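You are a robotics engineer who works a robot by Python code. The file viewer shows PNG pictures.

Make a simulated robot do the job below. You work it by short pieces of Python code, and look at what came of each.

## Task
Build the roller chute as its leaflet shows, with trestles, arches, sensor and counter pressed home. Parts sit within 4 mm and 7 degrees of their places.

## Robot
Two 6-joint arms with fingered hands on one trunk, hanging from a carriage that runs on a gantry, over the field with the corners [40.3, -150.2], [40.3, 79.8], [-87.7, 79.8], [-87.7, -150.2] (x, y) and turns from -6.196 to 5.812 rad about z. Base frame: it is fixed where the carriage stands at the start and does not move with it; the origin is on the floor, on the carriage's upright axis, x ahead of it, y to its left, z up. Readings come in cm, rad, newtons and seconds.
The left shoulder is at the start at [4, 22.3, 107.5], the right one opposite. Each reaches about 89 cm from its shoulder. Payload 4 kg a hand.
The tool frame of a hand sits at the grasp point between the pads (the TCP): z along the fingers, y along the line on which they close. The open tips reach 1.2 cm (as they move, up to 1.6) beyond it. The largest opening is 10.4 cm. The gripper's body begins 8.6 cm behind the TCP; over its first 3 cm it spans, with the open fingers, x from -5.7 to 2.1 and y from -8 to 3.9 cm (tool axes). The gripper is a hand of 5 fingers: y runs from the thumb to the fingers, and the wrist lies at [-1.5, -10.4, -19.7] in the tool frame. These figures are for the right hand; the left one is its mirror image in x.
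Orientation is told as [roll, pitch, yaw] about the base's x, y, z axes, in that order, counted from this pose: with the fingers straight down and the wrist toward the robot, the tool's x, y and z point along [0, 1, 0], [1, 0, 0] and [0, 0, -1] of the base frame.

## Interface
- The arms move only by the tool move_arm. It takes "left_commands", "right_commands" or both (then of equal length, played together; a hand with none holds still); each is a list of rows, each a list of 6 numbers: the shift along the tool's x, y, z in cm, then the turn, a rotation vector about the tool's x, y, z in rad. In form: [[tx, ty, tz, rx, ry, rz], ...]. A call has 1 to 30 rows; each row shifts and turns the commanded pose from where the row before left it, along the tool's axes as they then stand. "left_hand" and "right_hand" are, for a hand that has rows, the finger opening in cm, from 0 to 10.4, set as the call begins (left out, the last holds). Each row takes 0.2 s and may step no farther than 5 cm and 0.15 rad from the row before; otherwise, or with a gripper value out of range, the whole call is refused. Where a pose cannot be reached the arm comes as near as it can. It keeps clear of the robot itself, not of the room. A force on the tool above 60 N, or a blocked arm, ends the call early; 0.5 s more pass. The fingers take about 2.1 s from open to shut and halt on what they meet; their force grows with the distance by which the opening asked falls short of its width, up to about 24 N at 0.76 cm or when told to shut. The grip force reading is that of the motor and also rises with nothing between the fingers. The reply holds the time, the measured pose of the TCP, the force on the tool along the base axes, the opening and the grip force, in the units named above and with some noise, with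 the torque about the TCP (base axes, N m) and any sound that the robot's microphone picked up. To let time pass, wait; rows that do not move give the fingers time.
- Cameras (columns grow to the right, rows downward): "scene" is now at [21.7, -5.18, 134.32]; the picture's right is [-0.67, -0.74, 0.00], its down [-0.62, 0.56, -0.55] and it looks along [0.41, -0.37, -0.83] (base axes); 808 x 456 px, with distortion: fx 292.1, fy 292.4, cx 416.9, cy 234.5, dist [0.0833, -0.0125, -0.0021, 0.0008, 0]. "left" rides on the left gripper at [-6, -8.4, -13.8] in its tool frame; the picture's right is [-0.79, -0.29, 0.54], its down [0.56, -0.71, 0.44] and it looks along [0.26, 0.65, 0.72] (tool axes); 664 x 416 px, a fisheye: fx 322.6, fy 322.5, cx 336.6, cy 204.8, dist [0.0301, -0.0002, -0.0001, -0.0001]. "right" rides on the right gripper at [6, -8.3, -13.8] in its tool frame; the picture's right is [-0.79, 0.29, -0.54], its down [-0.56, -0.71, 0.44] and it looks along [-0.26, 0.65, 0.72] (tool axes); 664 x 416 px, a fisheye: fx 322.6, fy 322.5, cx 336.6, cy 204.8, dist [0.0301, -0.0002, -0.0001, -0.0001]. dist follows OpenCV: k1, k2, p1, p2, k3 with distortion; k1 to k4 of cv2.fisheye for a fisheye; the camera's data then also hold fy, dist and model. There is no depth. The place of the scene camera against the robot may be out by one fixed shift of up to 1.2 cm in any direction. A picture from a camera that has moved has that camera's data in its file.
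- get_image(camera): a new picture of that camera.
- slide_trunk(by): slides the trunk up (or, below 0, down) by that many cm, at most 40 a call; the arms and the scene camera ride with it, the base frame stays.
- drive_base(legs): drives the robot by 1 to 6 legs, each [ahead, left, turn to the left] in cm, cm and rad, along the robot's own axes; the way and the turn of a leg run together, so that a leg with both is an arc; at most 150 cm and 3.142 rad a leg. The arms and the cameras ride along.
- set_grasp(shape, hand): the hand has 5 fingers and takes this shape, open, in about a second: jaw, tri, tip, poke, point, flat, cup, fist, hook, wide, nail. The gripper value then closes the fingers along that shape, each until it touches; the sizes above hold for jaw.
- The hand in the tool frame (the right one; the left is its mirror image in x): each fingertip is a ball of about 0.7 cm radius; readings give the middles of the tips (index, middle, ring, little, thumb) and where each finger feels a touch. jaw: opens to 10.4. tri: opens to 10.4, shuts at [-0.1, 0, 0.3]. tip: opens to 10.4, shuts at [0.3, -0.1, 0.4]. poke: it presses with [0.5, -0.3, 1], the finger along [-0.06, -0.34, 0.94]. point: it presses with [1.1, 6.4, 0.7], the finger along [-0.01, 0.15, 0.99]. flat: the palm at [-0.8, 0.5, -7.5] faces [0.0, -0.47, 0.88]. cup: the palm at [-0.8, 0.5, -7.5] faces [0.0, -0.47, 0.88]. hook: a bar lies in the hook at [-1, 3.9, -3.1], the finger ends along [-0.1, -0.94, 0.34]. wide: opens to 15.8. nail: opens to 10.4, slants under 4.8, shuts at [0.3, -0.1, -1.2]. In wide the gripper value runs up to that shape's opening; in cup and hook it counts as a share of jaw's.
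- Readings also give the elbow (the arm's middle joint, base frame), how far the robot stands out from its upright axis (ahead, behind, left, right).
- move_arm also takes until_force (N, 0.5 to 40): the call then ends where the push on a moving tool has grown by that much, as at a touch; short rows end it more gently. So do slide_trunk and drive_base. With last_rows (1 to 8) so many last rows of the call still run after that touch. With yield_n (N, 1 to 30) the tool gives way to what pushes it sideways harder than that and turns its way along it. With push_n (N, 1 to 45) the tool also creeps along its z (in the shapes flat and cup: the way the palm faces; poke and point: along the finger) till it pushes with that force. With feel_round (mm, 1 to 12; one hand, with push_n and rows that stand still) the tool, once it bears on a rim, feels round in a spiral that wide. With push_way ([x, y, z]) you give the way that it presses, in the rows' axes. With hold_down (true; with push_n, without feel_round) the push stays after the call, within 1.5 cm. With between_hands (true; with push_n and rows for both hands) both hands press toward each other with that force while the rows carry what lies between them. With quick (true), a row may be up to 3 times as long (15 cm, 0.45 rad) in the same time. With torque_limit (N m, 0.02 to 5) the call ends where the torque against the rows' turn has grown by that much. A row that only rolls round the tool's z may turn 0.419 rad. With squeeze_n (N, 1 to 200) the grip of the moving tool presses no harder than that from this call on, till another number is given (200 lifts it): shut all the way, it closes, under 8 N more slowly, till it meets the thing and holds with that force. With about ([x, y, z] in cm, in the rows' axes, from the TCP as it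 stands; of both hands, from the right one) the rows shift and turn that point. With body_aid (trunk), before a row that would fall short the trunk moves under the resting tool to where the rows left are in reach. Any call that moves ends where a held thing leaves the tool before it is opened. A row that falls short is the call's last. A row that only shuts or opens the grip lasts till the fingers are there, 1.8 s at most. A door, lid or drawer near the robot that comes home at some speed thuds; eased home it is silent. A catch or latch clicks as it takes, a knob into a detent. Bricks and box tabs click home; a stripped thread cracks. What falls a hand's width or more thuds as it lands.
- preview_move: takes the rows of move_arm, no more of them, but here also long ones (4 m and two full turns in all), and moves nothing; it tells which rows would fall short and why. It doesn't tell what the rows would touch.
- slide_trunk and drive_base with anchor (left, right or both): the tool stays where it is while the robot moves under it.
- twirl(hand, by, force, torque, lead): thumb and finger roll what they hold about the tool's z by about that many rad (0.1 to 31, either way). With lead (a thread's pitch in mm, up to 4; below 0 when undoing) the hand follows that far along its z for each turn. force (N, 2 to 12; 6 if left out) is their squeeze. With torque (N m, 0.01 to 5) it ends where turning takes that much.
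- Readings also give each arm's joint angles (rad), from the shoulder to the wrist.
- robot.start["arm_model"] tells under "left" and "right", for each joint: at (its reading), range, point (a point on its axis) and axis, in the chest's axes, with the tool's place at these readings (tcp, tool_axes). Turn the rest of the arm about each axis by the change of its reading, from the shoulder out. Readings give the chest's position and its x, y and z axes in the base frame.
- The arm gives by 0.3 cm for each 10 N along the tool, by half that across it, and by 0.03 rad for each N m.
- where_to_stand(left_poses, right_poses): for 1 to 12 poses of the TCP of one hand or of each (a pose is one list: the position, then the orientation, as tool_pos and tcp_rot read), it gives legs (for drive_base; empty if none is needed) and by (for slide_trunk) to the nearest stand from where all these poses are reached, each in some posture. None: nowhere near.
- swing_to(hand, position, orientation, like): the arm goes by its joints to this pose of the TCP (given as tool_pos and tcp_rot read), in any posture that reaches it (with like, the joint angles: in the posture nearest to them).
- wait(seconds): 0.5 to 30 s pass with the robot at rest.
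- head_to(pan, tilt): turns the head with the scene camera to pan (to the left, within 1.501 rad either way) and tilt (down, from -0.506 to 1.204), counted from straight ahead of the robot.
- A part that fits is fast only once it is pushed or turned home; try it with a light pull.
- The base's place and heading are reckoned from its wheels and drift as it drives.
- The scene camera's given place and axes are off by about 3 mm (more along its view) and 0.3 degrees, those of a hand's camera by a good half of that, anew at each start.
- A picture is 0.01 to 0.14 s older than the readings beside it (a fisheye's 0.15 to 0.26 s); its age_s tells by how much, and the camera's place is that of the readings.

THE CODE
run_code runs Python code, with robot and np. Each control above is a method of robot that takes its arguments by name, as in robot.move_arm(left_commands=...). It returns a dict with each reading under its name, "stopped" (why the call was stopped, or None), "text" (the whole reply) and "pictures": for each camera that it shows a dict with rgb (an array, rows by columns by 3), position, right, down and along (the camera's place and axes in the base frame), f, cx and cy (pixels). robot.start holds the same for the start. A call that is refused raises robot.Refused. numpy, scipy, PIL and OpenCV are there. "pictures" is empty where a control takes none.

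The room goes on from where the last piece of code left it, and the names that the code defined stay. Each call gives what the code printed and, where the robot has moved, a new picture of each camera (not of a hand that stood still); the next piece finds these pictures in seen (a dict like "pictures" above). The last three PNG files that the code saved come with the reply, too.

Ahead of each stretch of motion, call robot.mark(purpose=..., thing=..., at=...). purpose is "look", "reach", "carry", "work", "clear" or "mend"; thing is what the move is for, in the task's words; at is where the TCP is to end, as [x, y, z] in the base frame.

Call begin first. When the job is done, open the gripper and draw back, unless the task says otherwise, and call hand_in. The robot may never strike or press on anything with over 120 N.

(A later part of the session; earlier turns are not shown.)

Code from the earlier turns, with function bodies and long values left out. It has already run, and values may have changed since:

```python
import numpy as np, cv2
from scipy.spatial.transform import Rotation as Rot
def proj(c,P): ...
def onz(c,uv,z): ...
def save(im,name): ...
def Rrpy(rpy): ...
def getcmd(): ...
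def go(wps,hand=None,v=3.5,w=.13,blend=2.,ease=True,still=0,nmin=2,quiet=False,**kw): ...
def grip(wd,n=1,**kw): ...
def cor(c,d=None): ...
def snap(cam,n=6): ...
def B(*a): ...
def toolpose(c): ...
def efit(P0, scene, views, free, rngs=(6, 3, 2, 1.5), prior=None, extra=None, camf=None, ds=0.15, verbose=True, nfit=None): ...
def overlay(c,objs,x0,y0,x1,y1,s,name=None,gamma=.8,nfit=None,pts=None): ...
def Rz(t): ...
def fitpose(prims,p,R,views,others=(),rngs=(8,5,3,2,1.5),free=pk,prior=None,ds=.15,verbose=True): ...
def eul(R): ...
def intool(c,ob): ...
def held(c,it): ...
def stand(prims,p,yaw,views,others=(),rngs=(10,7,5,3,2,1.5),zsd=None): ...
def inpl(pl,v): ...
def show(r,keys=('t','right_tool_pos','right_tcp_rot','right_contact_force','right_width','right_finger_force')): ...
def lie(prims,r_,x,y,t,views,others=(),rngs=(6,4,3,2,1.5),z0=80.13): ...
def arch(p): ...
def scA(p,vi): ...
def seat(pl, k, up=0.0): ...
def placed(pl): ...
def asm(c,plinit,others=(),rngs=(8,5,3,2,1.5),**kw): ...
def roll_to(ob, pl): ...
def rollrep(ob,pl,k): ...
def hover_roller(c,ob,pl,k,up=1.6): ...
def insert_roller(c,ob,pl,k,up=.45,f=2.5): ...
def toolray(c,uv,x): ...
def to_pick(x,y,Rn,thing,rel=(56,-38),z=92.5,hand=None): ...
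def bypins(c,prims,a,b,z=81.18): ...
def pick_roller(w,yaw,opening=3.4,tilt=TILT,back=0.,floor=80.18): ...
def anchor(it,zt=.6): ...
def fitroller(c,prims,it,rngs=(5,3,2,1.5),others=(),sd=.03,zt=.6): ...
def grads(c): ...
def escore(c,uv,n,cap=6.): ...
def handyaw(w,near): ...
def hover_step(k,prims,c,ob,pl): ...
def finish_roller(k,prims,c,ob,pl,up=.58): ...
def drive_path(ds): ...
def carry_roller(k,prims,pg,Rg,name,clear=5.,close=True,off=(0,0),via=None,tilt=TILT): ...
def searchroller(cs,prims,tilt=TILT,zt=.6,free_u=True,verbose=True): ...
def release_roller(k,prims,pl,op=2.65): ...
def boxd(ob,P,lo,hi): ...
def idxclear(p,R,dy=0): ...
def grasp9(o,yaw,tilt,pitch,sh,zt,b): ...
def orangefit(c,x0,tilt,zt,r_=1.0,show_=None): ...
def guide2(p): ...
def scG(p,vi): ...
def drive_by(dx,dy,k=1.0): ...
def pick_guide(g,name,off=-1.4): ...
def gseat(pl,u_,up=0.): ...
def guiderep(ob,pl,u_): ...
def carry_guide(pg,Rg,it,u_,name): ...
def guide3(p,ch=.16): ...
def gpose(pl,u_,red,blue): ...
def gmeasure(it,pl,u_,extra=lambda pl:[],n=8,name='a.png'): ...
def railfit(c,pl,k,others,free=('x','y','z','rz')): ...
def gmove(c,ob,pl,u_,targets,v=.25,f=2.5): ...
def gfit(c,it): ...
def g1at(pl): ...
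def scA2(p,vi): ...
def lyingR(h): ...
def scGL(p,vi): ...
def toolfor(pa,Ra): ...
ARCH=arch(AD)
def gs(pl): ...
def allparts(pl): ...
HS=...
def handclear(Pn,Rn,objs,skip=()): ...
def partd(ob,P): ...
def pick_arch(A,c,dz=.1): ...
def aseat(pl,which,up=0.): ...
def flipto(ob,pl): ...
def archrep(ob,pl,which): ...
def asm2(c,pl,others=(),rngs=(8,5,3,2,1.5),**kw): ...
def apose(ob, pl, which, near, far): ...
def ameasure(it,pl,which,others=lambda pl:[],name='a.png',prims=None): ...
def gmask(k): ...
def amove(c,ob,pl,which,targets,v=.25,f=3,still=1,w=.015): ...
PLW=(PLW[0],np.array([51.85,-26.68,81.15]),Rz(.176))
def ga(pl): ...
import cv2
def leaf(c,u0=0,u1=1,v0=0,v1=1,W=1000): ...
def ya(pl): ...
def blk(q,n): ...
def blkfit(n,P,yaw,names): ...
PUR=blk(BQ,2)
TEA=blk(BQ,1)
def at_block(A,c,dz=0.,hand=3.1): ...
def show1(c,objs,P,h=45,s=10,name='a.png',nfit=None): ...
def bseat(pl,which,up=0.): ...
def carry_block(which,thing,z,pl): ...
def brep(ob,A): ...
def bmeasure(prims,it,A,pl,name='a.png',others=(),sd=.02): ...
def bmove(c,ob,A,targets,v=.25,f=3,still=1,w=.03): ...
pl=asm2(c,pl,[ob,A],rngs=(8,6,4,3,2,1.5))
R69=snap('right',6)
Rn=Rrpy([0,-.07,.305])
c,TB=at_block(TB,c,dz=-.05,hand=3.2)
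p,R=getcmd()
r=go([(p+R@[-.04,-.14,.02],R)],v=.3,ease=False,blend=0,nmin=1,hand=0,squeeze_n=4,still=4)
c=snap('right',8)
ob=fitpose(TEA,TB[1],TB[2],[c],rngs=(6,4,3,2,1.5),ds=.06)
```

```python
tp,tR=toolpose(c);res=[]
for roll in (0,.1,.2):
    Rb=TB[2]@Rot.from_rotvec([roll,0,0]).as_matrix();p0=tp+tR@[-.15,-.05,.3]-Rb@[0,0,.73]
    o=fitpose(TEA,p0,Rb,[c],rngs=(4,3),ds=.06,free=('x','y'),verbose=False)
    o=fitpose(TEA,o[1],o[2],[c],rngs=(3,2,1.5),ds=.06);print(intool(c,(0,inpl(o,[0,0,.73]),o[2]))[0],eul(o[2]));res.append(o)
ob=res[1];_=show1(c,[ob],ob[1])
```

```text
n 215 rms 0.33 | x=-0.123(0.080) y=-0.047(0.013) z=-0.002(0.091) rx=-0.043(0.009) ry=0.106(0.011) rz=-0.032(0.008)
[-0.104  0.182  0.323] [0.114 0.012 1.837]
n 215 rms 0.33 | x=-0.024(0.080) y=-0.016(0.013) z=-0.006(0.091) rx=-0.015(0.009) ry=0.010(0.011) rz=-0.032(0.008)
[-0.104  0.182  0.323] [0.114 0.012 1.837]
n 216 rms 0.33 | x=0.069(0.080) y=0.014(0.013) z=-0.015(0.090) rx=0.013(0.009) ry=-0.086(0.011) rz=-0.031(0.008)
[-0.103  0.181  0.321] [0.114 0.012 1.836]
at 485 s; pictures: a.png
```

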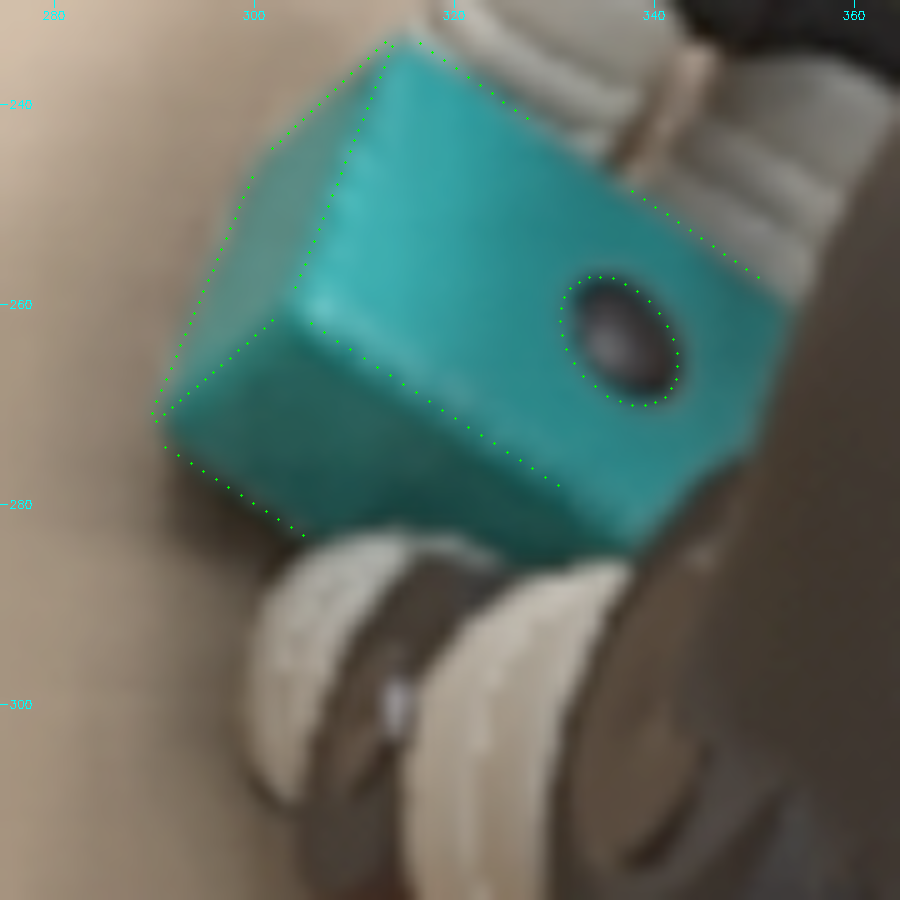

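```python
it=intool(c,ob)
r=carry_block(1,'teal block',98.,pl)
s,_=bseat(pl,1);Rn=Rrpy([0,-.15,1.78]);r=go([(s+[0,-.15,3.9],Rn)],v=1.,still=1)
c=snap('right',8);R71=c
ob=fitpose(TEA,*held(c,it),[c],rngs=(5,4,3),ds=.06,free=('x','y'),verbose=False)
ob=fitpose(TEA,ob[1],ob[2],[c],rngs=(4,3,2,1.5),ds=.06);it=intool(c,ob);print(it[0],eul(ob[2]))
A=fitpose(ARCH,*aseat(pl,1,.19),[c],[ob]+allparts(pl),rngs=(14,10,7,5,3,2,1.5),free=('x','y'),ds=.08)
A=fitpose(ARCH,A[1],A[2],[c],[ob]+allparts(pl),rngs=(3,2,1.5),free=('x','y','z','rz'),ds=.06);print(A[1],eul(A[2]),aseat(pl,1)[0]);brep(ob,A)
_=overlay(c,[ob,A]+allparts(pl),160,170,410,416,5,'a.png',gamma=.7,nfit=2)
```

```text
t=488.1; tool_pos=[40.61, -65.99, 98.1]; tcp_rot=[0.0, -0.065, 1.765]; contact_force=[0.8, 1.1, -0.6]; width=1.62; finger_force=24.5
[[0.75, 1.04, 0.22], [-0.97, 0.97, 0.27], None, None, [-0.04, -1.19, 0.23]]
t=491.5; tool_pos=[49.23, -7.46, 98.12]; tcp_rot=[-0.001, -0.066, 1.759]; contact_force=[-1.2, 0.6, 0.3]; width=1.59; finger_force=23.9
t=493.3; tool_pos=[48.47, -7.72, 96.14]; tcp_rot=[-0.003, -0.149, 1.78]; contact_force=[0.6, 0.2, 0.3]; width=1.59; finger_force=24.3
n 207 rms 0.30 | x=-0.011(0.016) y=-0.014(0.080) z=0.083(0.077) rx=0.073(0.013) ry=0.002(0.009) rz=-0.008(0.008)
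[-0.077  0.036  0.955] [-0.039  0.022 -2.978]
n 652 rms 0.38 | x=0.109(0.005) y=-0.060(0.006)
n 871 rms 0.37 | x=0.001(0.004) y=-0.025(0.012) z=0.049(0.022) rz=0.004(0.002)
[48.501 -7.673 86.993] [0.    0.    0.181] [48.391 -7.589 86.753]
  near peg tip [0.282 0.227 1.823]  far peg tip [0.281 0.195 1.863]  body [0.26  0.176 2.742]  rel rpy [ 0.039 -0.022 -0.018]
at 493 s; pictures: scene, right, left, a.png
```

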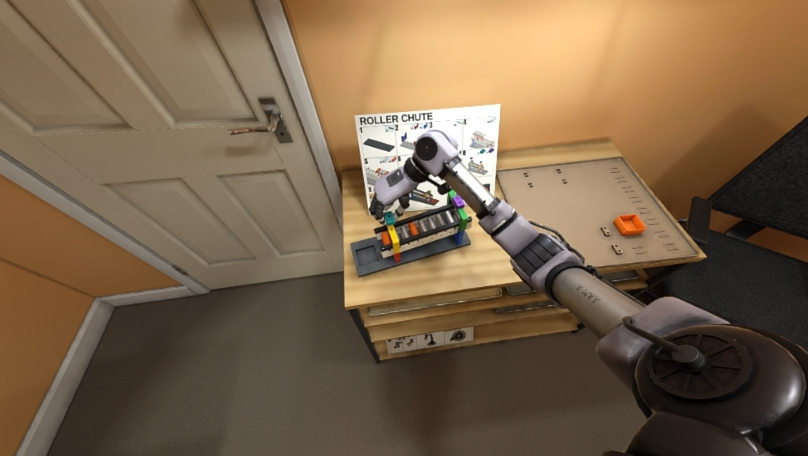

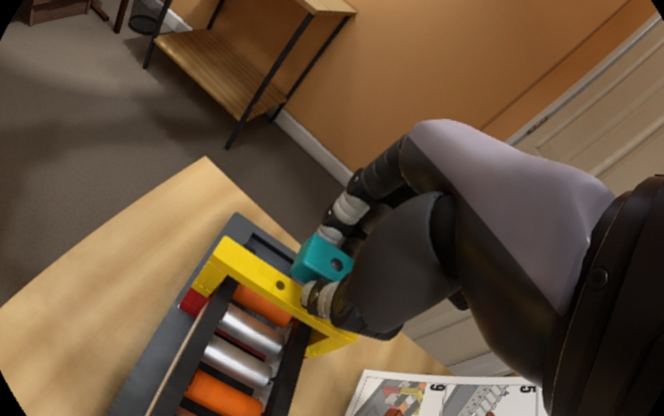

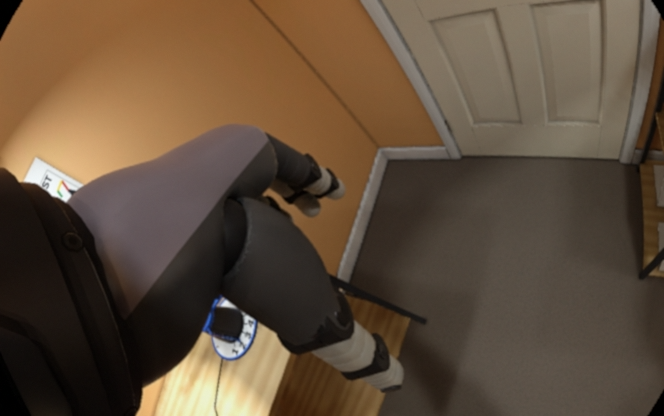

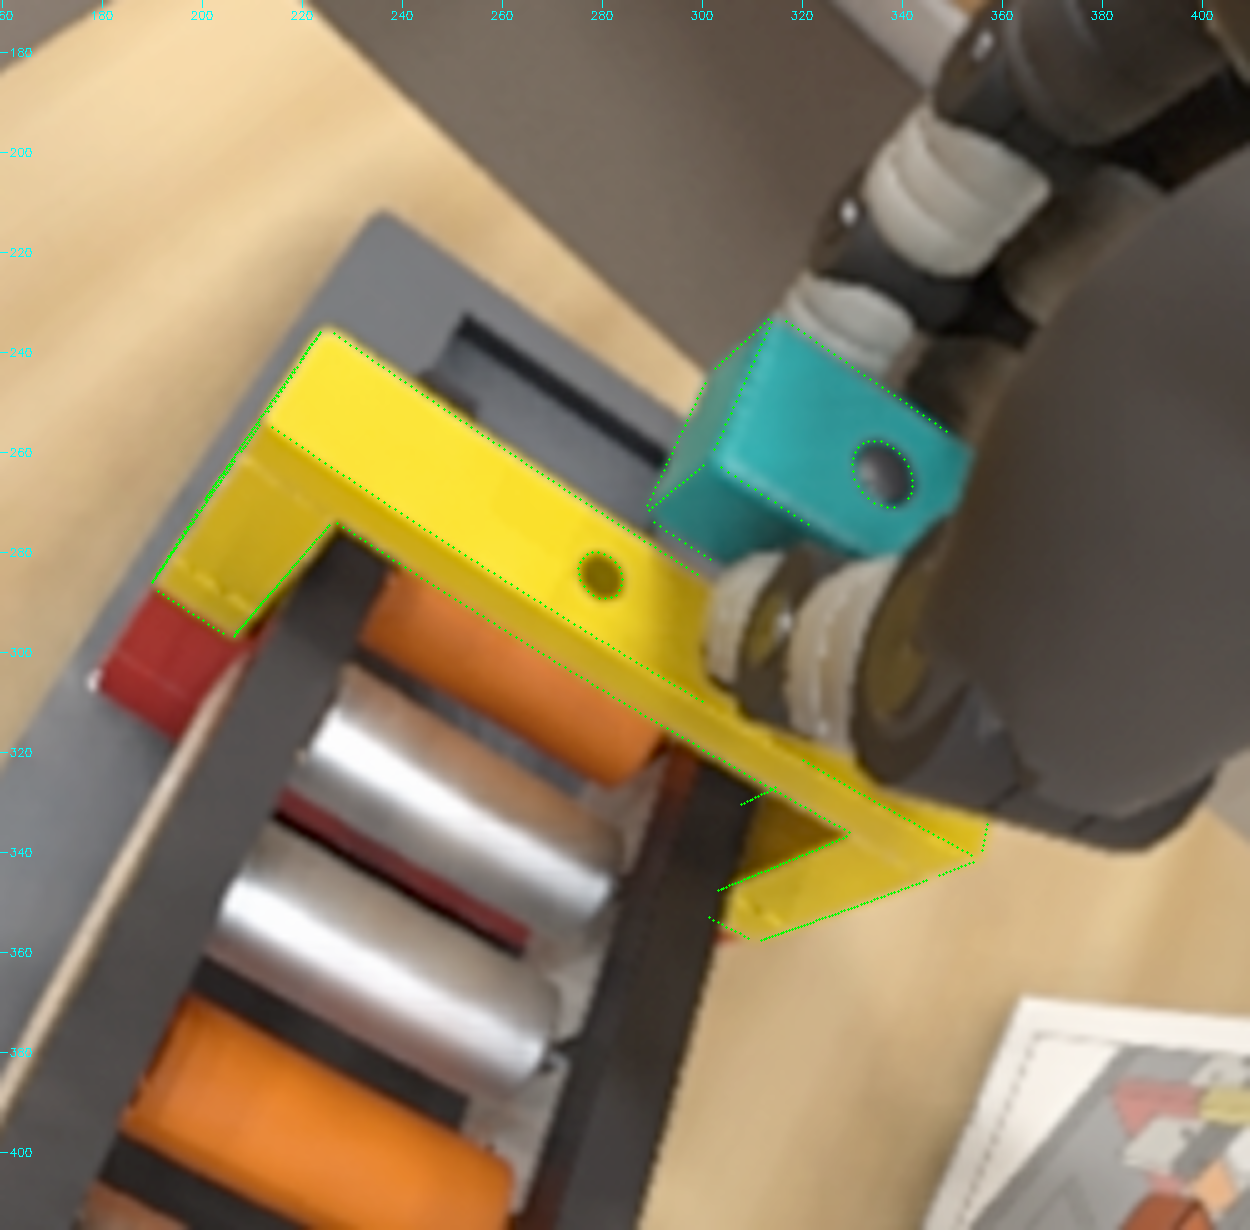

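```python
def bm2(prims,it,A,pl,z):
    c=snap('right',10);ob=fitpose(prims,*held(c,it),[c],rngs=(3,2,1.5),ds=.05);it=intool(c,ob)
    A=fitpose(ARCH,np.r_[A[1][:2],z],Rz(.179),[c],[ob]+allparts(pl),rngs=(6,4,3,2,1.5),free=('x','y'),ds=.06);print(it[0],A[1]);brep(ob,A)
    show1(c,[ob,A]+allparts(pl),ob[1]+[-1.,0,0],h=55,s=9,nfit=2);return c,ob,A,it
r=bmove(c,ob,A,[(0,-.05,1.7),(0,-.05,1.25)],v=.45)
c,ob,A,it=bm2(TEA,it,A,pl,86.97)
```

```text
t=494.7; tool_pos=[48.11, -7.8, 94.66]; tcp_rot=[0.026, -0.112, 1.794]; contact_force=[-0.2, 0.2, 0.5]; width=1.59; finger_force=24.5
torque [-0.01, 0.03, -0.04] []
n 241 rms 0.34 | x=0.018(0.014) y=0.024(0.071) z=-0.036(0.075) rx=-0.009(0.013) ry=-0.004(0.009) rz=0.001(0.009)
n 628 rms 0.40 | x=-0.114(0.005) y=0.148(0.006)
[-0.101  0.051  0.992] [48.387 -7.525 86.97 ]
  near peg tip [-0.135 -0.114  0.239]  far peg tip [-0.135 -0.104  0.233]  body [-0.132 -0.099  1.136]  rel rpy [-0.01   0.003  0.006]
at 495 s; pictures: scene, right, a.png
```

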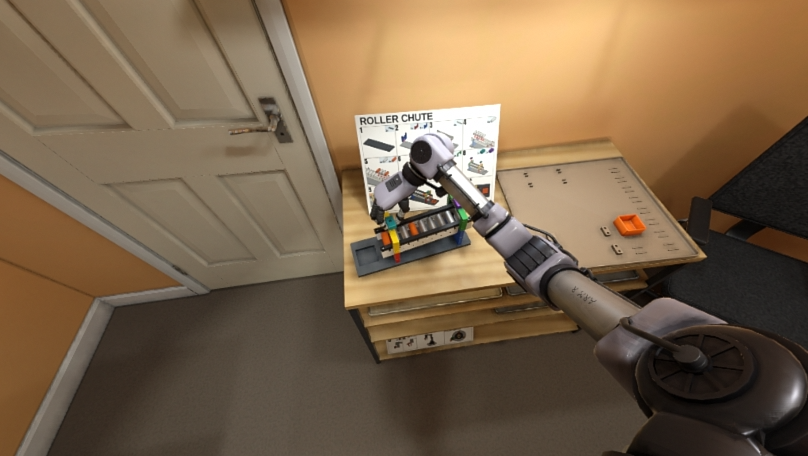

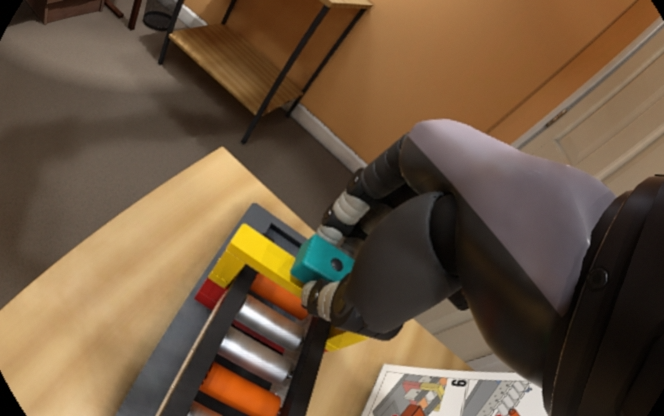

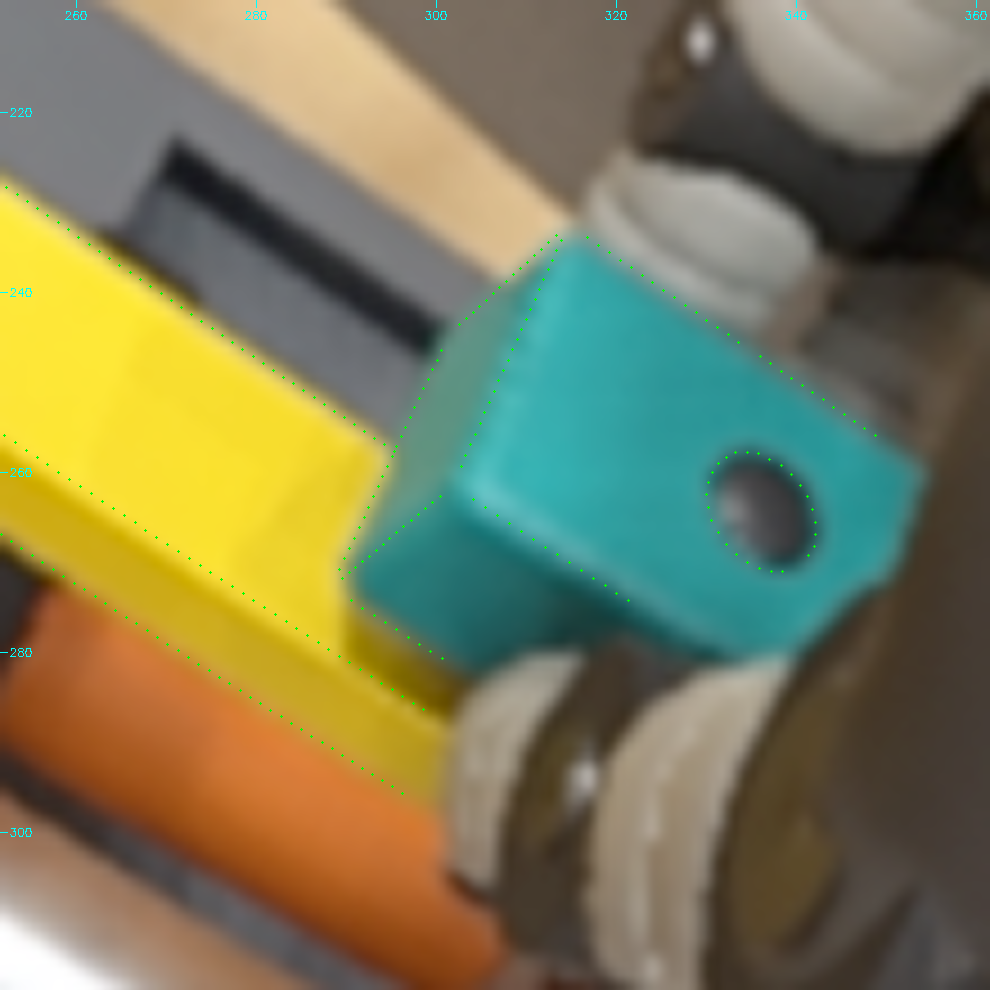

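```python
r=bmove(c,ob,A,[(-.01,-.05,1.08),(-.01,-.05,.7),(-.01,-.05,.15)],v=.14,f=4,w=.02)
c,ob,A,it=bm2(TEA,it,A,pl,86.97)
```

```text
t=496.8; tool_pos=[48.44, -7.78, 94.13]; tcp_rot=[0.02, -0.126, 1.787]; contact_force=[-1.1, 2.0, 2.4]; width=1.61; finger_force=24.1
   >> ["stopped in row 8 (right hand): the force on the tool changed by as much as was asked; the commanded pose now lies on the row's line, as far along as the tool got"]
torque [0.02, 0.04, 0.02] []
n 235 rms 0.34 | x=-0.016(0.015) y=-0.141(0.076) z=0.160(0.077) rx=-0.001(0.012) ry=0.018(0.009) rz=-0.009(0.008)
n 615 rms 0.41 | x=0.097(0.005) y=-0.060(0.006)
[-0.052 -0.062  0.818] [48.484 -7.585 86.97 ]
  near peg tip [ 0.023 -0.119 -0.087]  far peg tip [ 0.023 -0.14  -0.114]  body [ 0.037 -0.135  0.799]  rel rpy [ 0.006  0.015 -0.012]
at 497 s; pictures: scene, right, a.png
```

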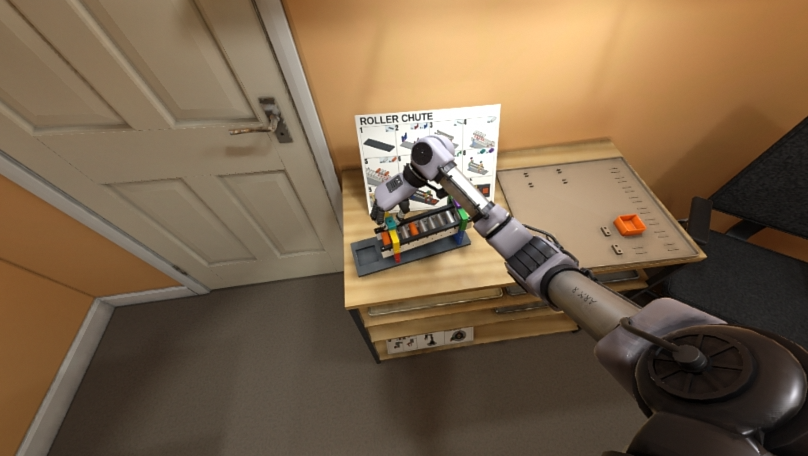

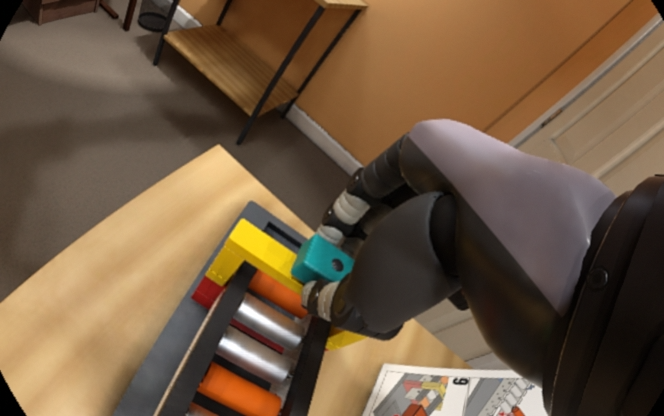

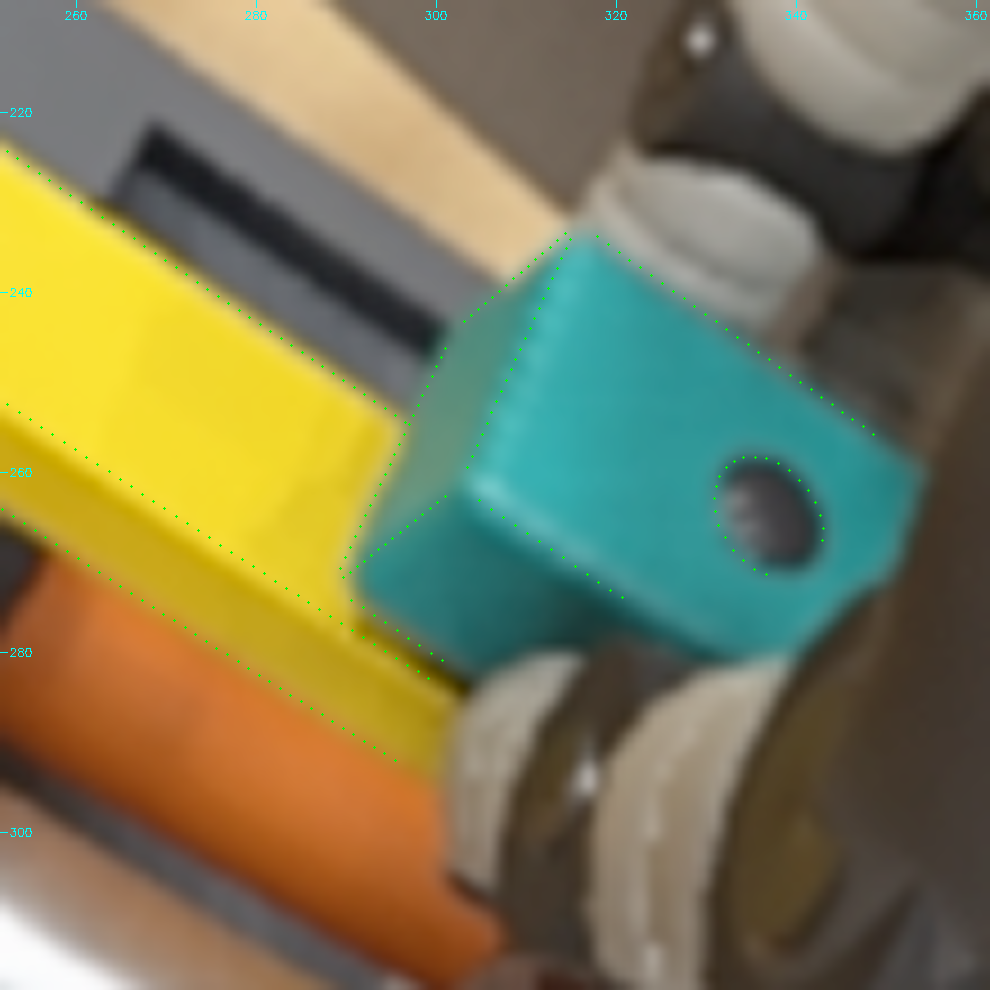

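```python
p,R=getcmd();d=A[2]@[-.02,.1,0]
r=go([(p+d+[0,0,-.03],R),(p+d+[0,0,-.75],R)],v=.12,until_force=6,ease=False,blend=0,still=1)
c,ob,A,it=bm2(TEA,it,A,pl,86.97)
```

```text
t=498.6; tool_pos=[48.36, -7.81, 93.49]; tcp_rot=[0.021, -0.123, 1.785]; contact_force=[3.0, 4.6, -0.4]; width=1.61; finger_force=24.0
   >> ['heard: snap']
n 247 rms 0.35 | x=0.038(0.014) y=0.161(0.068) z=-0.122(0.070) rx=0.024(0.012) ry=-0.020(0.009) rz=0.012(0.009)
n 574 rms 0.46 | x=-0.091(0.005) y=0.012(0.006)
[-0.126  0.071  0.956] [48.393 -7.573 86.97 ]
  near peg tip [ 0.036  0.143 -0.941]  far peg tip [ 0.036  0.144 -0.921]  body [ 0.026  0.121 -0.031]  rel rpy [ 0.025 -0.011  0.   ]
at 499 s; pictures: scene, right, a.png
```

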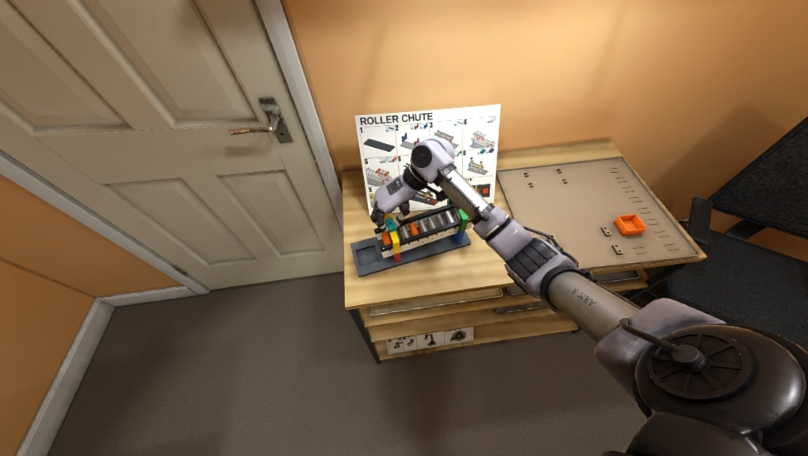

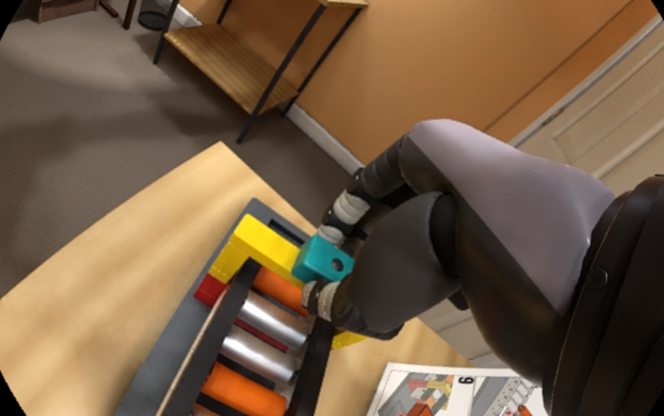

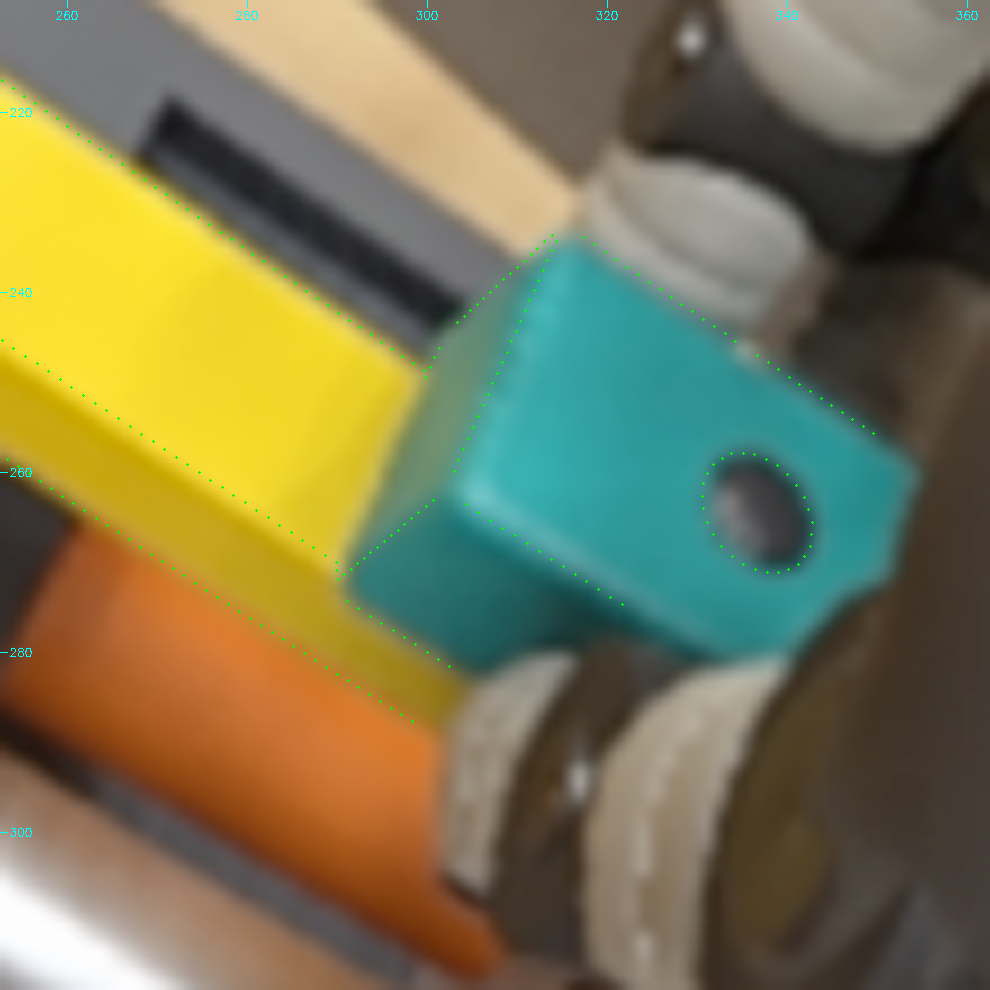

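```python
robot.mark(purpose='clear',thing='teal block',at=[48.36,-7.8,98.5])
grip(3.6)
p,R=getcmd()
r=go([(p+[0,0,5.],R)],v=1.8,still=1)
c=snap('right',10);R72=c
def tops(pl): return [(ARCH,)+aseat(pl,0,.19),(ARCH,)+aseat(pl,1,.19),(PUR,)+aseat(pl,0,5.67),(TEA,)+aseat(pl,1,5.67)]
pl=asm2(c,pl,tops(pl),rngs=(8,6,4,3,2,1.5));print(pl[1],eul(pl[2]));print(PLW[0])
_=overlay(c,tops(pl)[1::2]+allparts(pl),150,170,400,416,5,'a.png',gamma=.7,nfit=3)
```

```text
t=500.2; tool_pos=[48.38, -7.81, 93.44]; tcp_rot=[0.021, -0.123, 1.787]; contact_force=[-0.1, -0.3, 0.9]; width=3.62; finger_force=0.1
[[0.86, 2.48, 0.42], [-0.96, 2.58, 0.38], [-2.6, -0.66, -5.6], [-4.3, -0.9, -6.13], [0.05, -2.62, 0.3]] []
t=501.8; tool_pos=[48.41, -7.82, 98.33]; tcp_rot=[0.021, -0.123, 1.787]; contact_force=[0.2, -0.7, -0.1]; width=3.59; finger_force=0.0
n 781 rms 0.29 | x=0.124(0.007) y=0.151(0.020) z=0.171(0.026) rz=-0.001(0.001)
[ 51.939 -26.635  81.365] [0.    0.    0.176]
[('box', array([[-5.782,  5.782],
       [-3.777, 31.459],
       [-1.   ,  0.   ]])), ('poly', array([[-2.632,  0.   ,  0.   ],
       [-2.644,  0.095,  0.   ],
       [-2.681,  0.184,  0.   ],
       [-2.74 ,  0.26 ,  0.   ],
       [-2.816,  0.319,  0.   ],
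       [-2.905,  0.356,  0.   ],
       [-3.   ,  0.368,  0.   ],
       [-3.095,  0.356,  0.   ],
       [-3.184,  0.319,  0.   ],
       [-3.26 ,  0.26 ,  0.   ],
       [-3.319,  0.184,  0.   ],
       [-3.356,  0.095,  0.   ],
       [-3.368,  0.   ,  0.   ],
       [-3.356, -0.095,  0.   ],
       [-3.319, -0.184,  0.   ],
       [-3.26 , -0.26 ,  0.   ],
       [-3.184, -0.319,  0.   ],
       [-3.095, -0.356,  0.   ],
       [-3.   , -0.368,  0.   ],
       [-2.905, -0.356,  0.   ],
       [-2.816, -0.319,  0.   ],
       [-2.74 , -0.26 ,  0.   ],
       [-2.681, -0.184,  0.   ],
       [-2.644, -0.095,  0.   ],
       [-2.632, -0.   ,  0.   ]])), ('poly', array([[-2.632, 19.499,  0.   ],
       [-2.644, 19.594,  0.   ],
       [-2.681, 19.683,  0.   ],
       [-2.74 , 19.759,  0.   ],
       [-2.816, 19.818,  0.   ],
       [-2.905, 19.854,  0.   ],
       [-3.   , 19.867,  0.   ],
       [-3.095, 19.854,  0.   ],
       [-3.184, 19.818,  0.   ],
       [-3.26 , 19.759,  0.   ],
       [-3.319, 19.683,  0.   ],
       [-3.356, 19.594,  0.   ],
       [-3.368, 19.499,  0.   ],
       [-3.356, 19.403,  0.   ],
       [-3.319, 19.315,  0.   ],
       [-3.26 , 19.238,  0.   ],
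       [-3.184, 19.18 ,  0.   ],
       [-3.095, 19.143,  0.   ],
       [-3.   , 19.131,  0.   ],
       [-2.905, 19.143,  0.   ],
       [-2.816, 19.18 ,  0.   ],
       [-2.74 , 19.238,  0.   ],
       [-2.681, 19.315,  0.   ],
       [-2.644, 19.403,  0.   ],
       [-2.632, 19.499,  0.   ]])), ('poly', array([[ 3.368,  0.   ,  0.   ],
       [ 3.356,  0.095,  0.   ],
       [ 3.319,  0.184,  0.   ],
       [ 3.26 ,  0.26 ,  0.   ],
       [ 3.184,  0.319,  0.   ],
       [ 3.095,  0.356,  0.   ],
       [ 3.   ,  0.368,  0.   ],
       [ 2.905,  0.356,  0.   ],
       [ 2.816,  0.319,  0.   ],
       [ 2.74 ,  0.26 ,  0.   ],
       [ 2.681,  0.184,  0.   ],
       [ 2.644,  0.095,  0.   ],
       [ 2.632,  0.   ,  0.   ],
       [ 2.644, -0.095,  0.   ],
       [ 2.681, -0.184,  0.   ],
       [ 2.74 , -0.26 ,  0.   ],
       [ 2.816, -0.319,  0.   ],
       [ 2.905, -0.356,  0.   ],
       [ 3.   , -0.368,  0.   ],
       [ 3.095, -0.356,  0.   ],
       [ 3.184, -0.319,  0.   ],
       [ 3.26 , -0.26 ,  0.   ],
       [ 3.319, -0.184,  0.   ],
       [ 3.356, -0.095,  0.   ],
       [ 3.368, -0.   ,  0.   ]])), ('poly', array([[ 3.368, 19.499,  0.   ],
       [ 3.356, 19.594,  0.   ],
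       [ 3.319, 19.683,  0.   ],
       [ 3.26 , 19.759,  0.   ],
       [ 3.184, 19.818,  0.   ],
       [ 3.095, 19.854,  0.   ],
       [ 3.   , 19.867,  0.   ],
       [ 2.905, 19.854,  0.   ],
       [ 2.816, 19.818,  0.   ],
       [ 2.74 , 19.759,  0.   ],
       [ 2.681, 19.683,  0.   ],
       [ 2.644, 19.594,  0.   ],
       [ 2.632, 19.499,  0.   ],
       [ 2.644, 19.403,  0.   ],
       [ 2.681, 19.315,  0.   ],
       [ 2.74 , 19.238,  0.   ],
       [ 2.816, 19.18 ,  0.   ],
       [ 2.905, 19.143,  0.   ],
       [ 3.   , 19.131,  0.   ],
       [ 3.095, 19.143,  0.   ],
       [ 3.184, 19.18 ,  0.   ],
       [ 3.26 , 19.238,  0.   ],
       [ 3.319, 19.315,  0.   ],
       [ 3.356, 19.403,  0.   ],
       [ 3.368, 19.499,  0.   ]])), ('poly', array([[-2.93 , 24.613,  0.   ],
       [ 2.93 , 24.613,  0.   ],
       [ 2.93 , 30.436,  0.   ],
       [-2.93 , 30.436,  0.   ],
       [-2.93 , 24.613,  0.   ]]))]
at 502 s; pictures: scene, right, a.png
```

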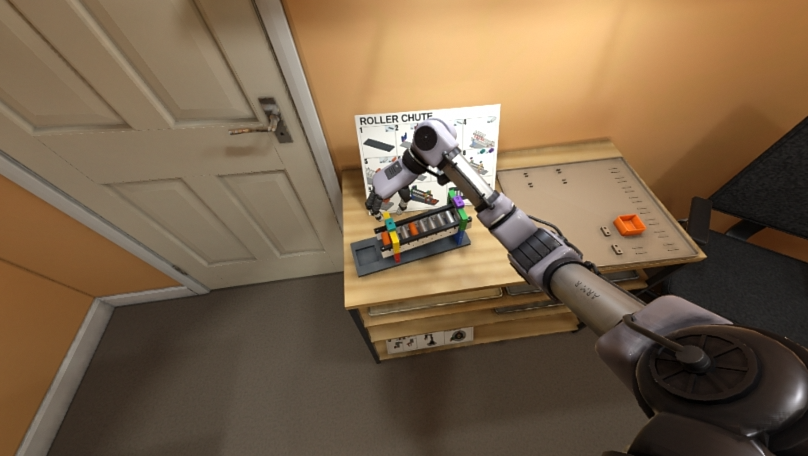

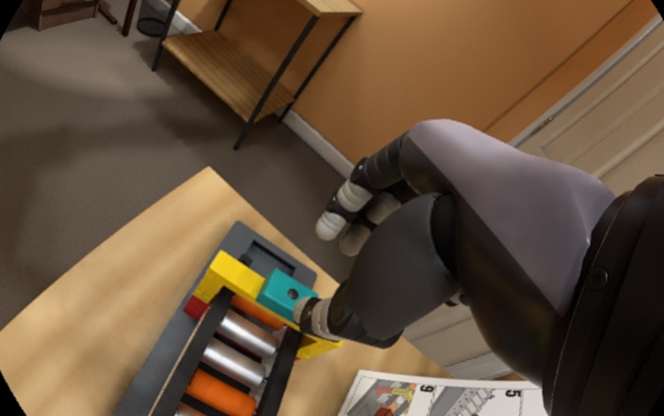

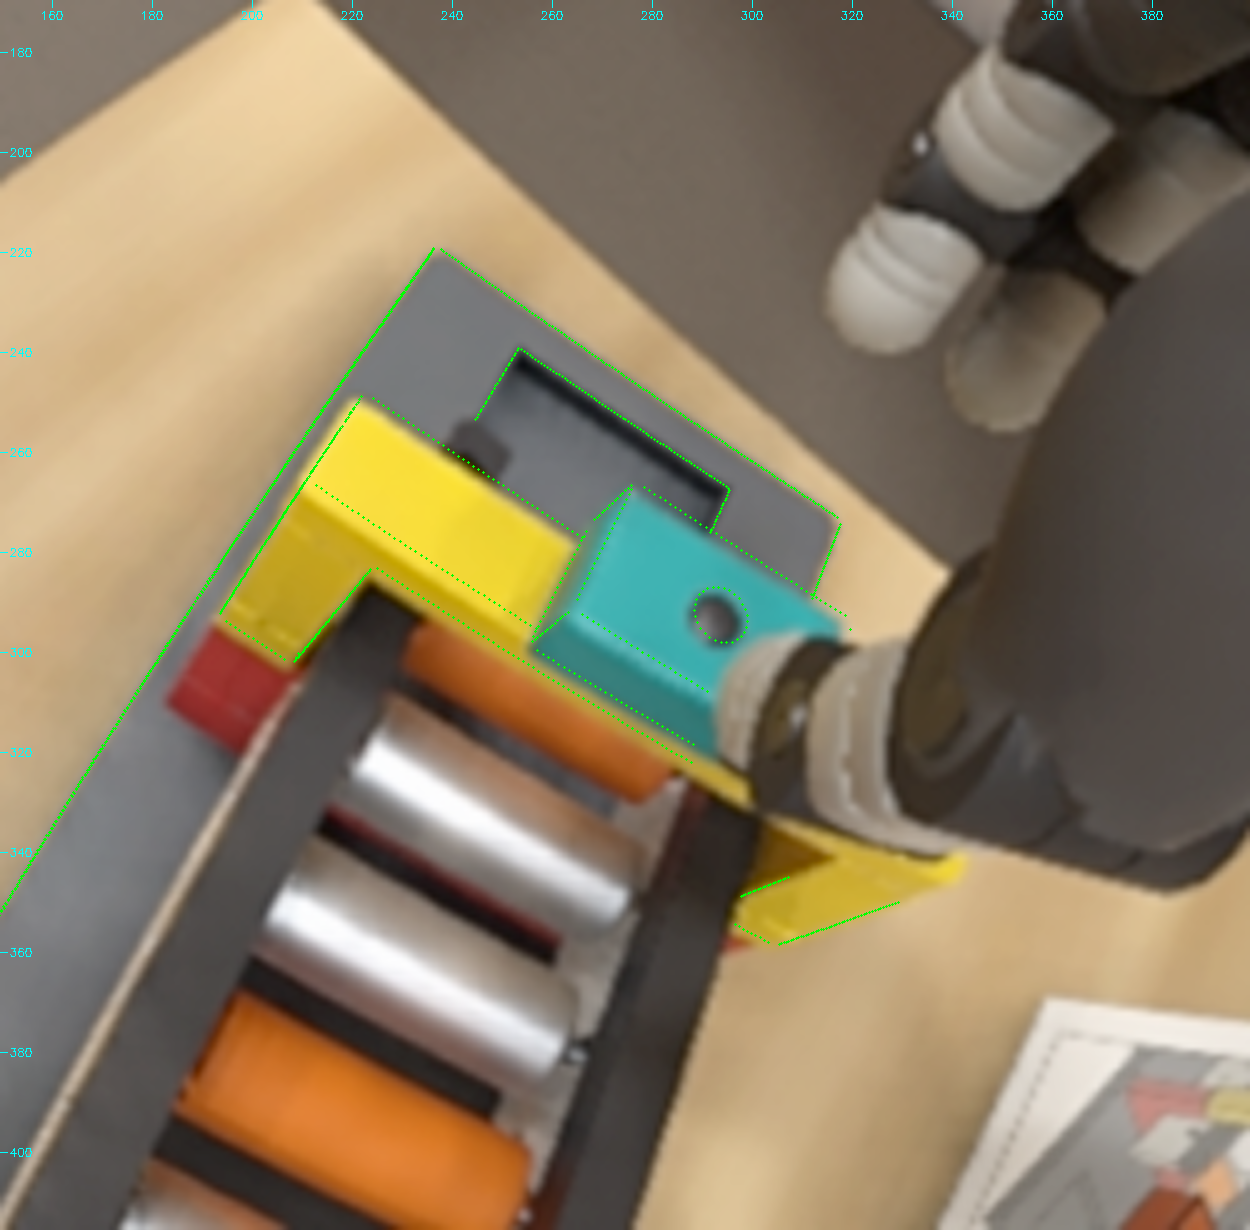

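```python
def binp(q):
    a,h,t,f=q['a'],q['h'],q['t'],q['f']
    return [B(-a,a,-a,-a+t,0,h),B(-a,a,a-t,a,0,h),B(-a,-a+t,-a+t,a-t,0,h),B(a-t,a,-a+t,a-t,0,h),B(-a+t,a-t,-a+t,a-t,0,f)]
names=['R41','R43','R45','R70'];V=[globals()[k] for k in names]
q=dict(a=2.8,h=3.2,t=.25,f=.3,yaw=-.015,z=80.18)
for i,v in enumerate(V):
    o=fitpose(binp(q),np.array([45,-80,80.18]),Rz(-.015),[v],free=('x','y'),rngs=(16,12,8,5,3),verbose=False);q['x%d'%i],q['y%d'%i]=o[1][:2]
sc=lambda q,i:[(binp(q),np.array([q['x%d'%i],q['y%d'%i],q['z']]),Rz(q['yaw']))]
q=efit(q,sc,V,['a','h','t','yaw']+[a+str(i) for i in range(len(V)) for a in 'xy'],rngs=(5,3,2,1.5,1.5),ds=.1)
ims=[]
for i,v in enumerate(V):
    o=sc(q,i);uv=proj(cor(v),o[0][1]+[0,0,1.6])[0].astype(int);x0=int(np.clip(uv[0]-65,0,534));y0=int(np.clip(uv[1]-65,0,286))
    ims.append(overlay(v,o,x0,y0,x0+130,y0+130,5,None))
save(np.vstack([np.hstack(ims[:2]),np.hstack(ims[2:])]),'a.png');QB=q
print([(np.round(h[0],1).tolist(),h[1]) for h in HS])
```

```text
n 1920 rms 0.32 | a=2.526(0.014) h=4.513(0.105) t=-0.001(0.004) yaw=-0.018(0.002) x0=46.244(0.051) y0=-80.542(0.040) x1=44.404(0.073) y1=-80.159(0.005) x2=45.500(0.008) y2=-80.230(0.005) x3=44.282(0.101) y3=-78.511(0.105)
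[([0.7, 2.2, 0.4], 0.8), ([0.9, 3.3, -0.6], 0.85), ([1.0, 4.0, -3.0], 1.0), ([1.1, 3.0, -7.4], 1.3), ([-1.0, 2.2, 0.4], 0.8), ([-1.0, 3.6, -0.5], 0.9), ([-1.0, 4.3, -3.0], 1.0), ([-1.0, 3.0, -7.6], 1.3), ([-2.8, 2.8, -4.0], 1.0), ([-2.7, 0.4, -3.9], 0.9), ([-4.5, 2.0, -4.8], 1.0), ([-4.3, 0.0, -4.6], 0.9), ([-4.8, 1.5, -8.5], 1.3), ([0.0, -2.3, 0.3], 0.95), ([0.2, -3.6, -1.5], 1.1), ([0.3, -4.6, -4.2], 1.4), ([0, -5, -8], 2.4), ([-3, -3, -10], 3.0), ([-1.5, -7.0, -14.0], 3.5), ([6.0, -8.3, -13.8], 2.5), ([-1.5, -10.4, -19.7], 5.0)]
at 502 s; pictures: a.png
```

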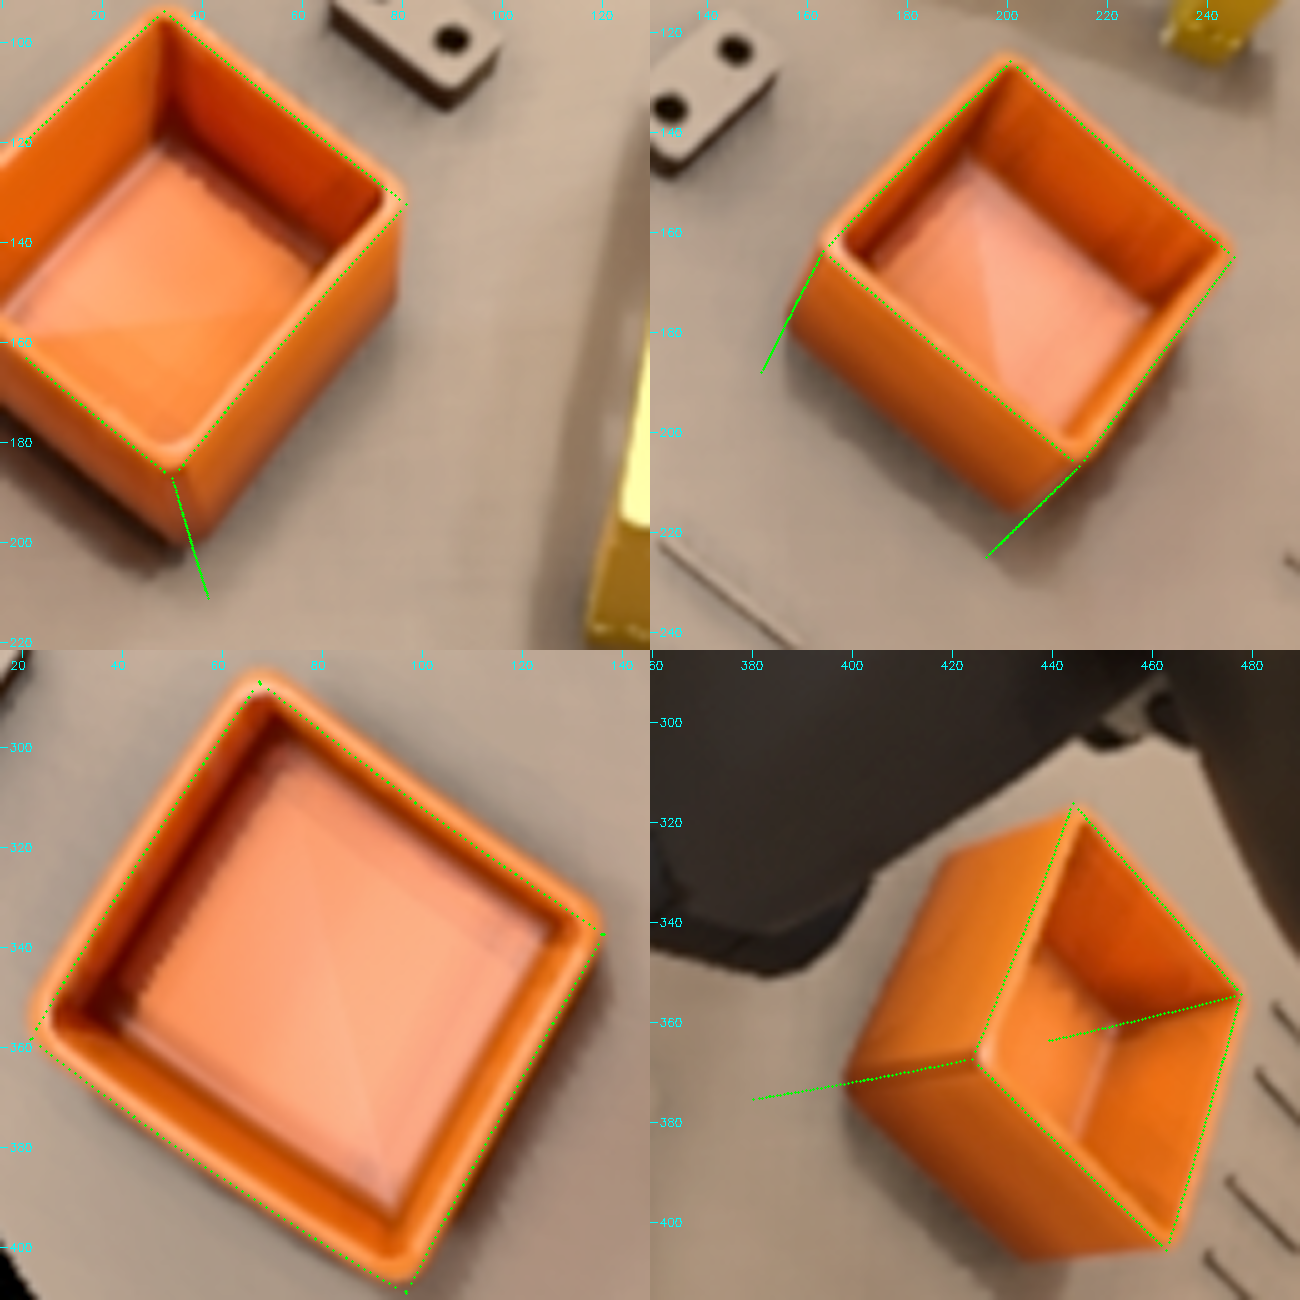

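```python
pts={'R70':([(444.5,316),(478,354),(463,405.5),(424.5,367)],[(418,327),(398,371),(435,408)]),'R43':([(201,124),(246,164.5),(214,207),(162.5,162)],[(156,177),(202,216)]),'R41':([(32,92.5),(81,131),(34,186)],[(79.5,151),(38,200.5)])}
for k,(tp_,bt) in pts.items():
    cc=cor(globals()[k]);print(k,'bottom',[np.round(onz(cc,*u,80.18) if False else onz(cc,np.array([u]),80.18),2).ravel()[:2].tolist() for u in bt])
    for z in (83.0,83.4): print('  top',z,[np.round(onz(cc,np.array([u]),z),2).ravel()[:2].tolist() for u in tp_])
```

```text
R70 bottom [[48.32, -77.33], [43.27, -77.31], [43.0, -82.77]]
  top 83.0 [[48.84, -77.51], [48.74, -83.11], [43.09, -83.01], [43.23, -77.4]]
  top 83.4 [[48.38, -77.17], [48.29, -82.64], [42.77, -82.53], [42.9, -77.06]]
R43 bottom [[43.06, -77.3], [42.9, -82.64]]
  top 83.0 [[48.54, -77.36], [48.35, -82.93], [42.77, -82.79], [42.99, -77.22]]
  top 83.4 [[48.21, -77.41], [48.02, -82.89], [42.54, -82.75], [42.76, -77.28]]
R41 bottom [[48.21, -77.25], [48.0, -82.59]]
  top 83.0 [[42.65, -77.06], [48.14, -77.12], [48.05, -82.61]]
  top 83.4 [[42.89, -77.26], [48.28, -77.32], [48.2, -82.72]]
at 502 s; pictures: none, as the robot has not moved
```

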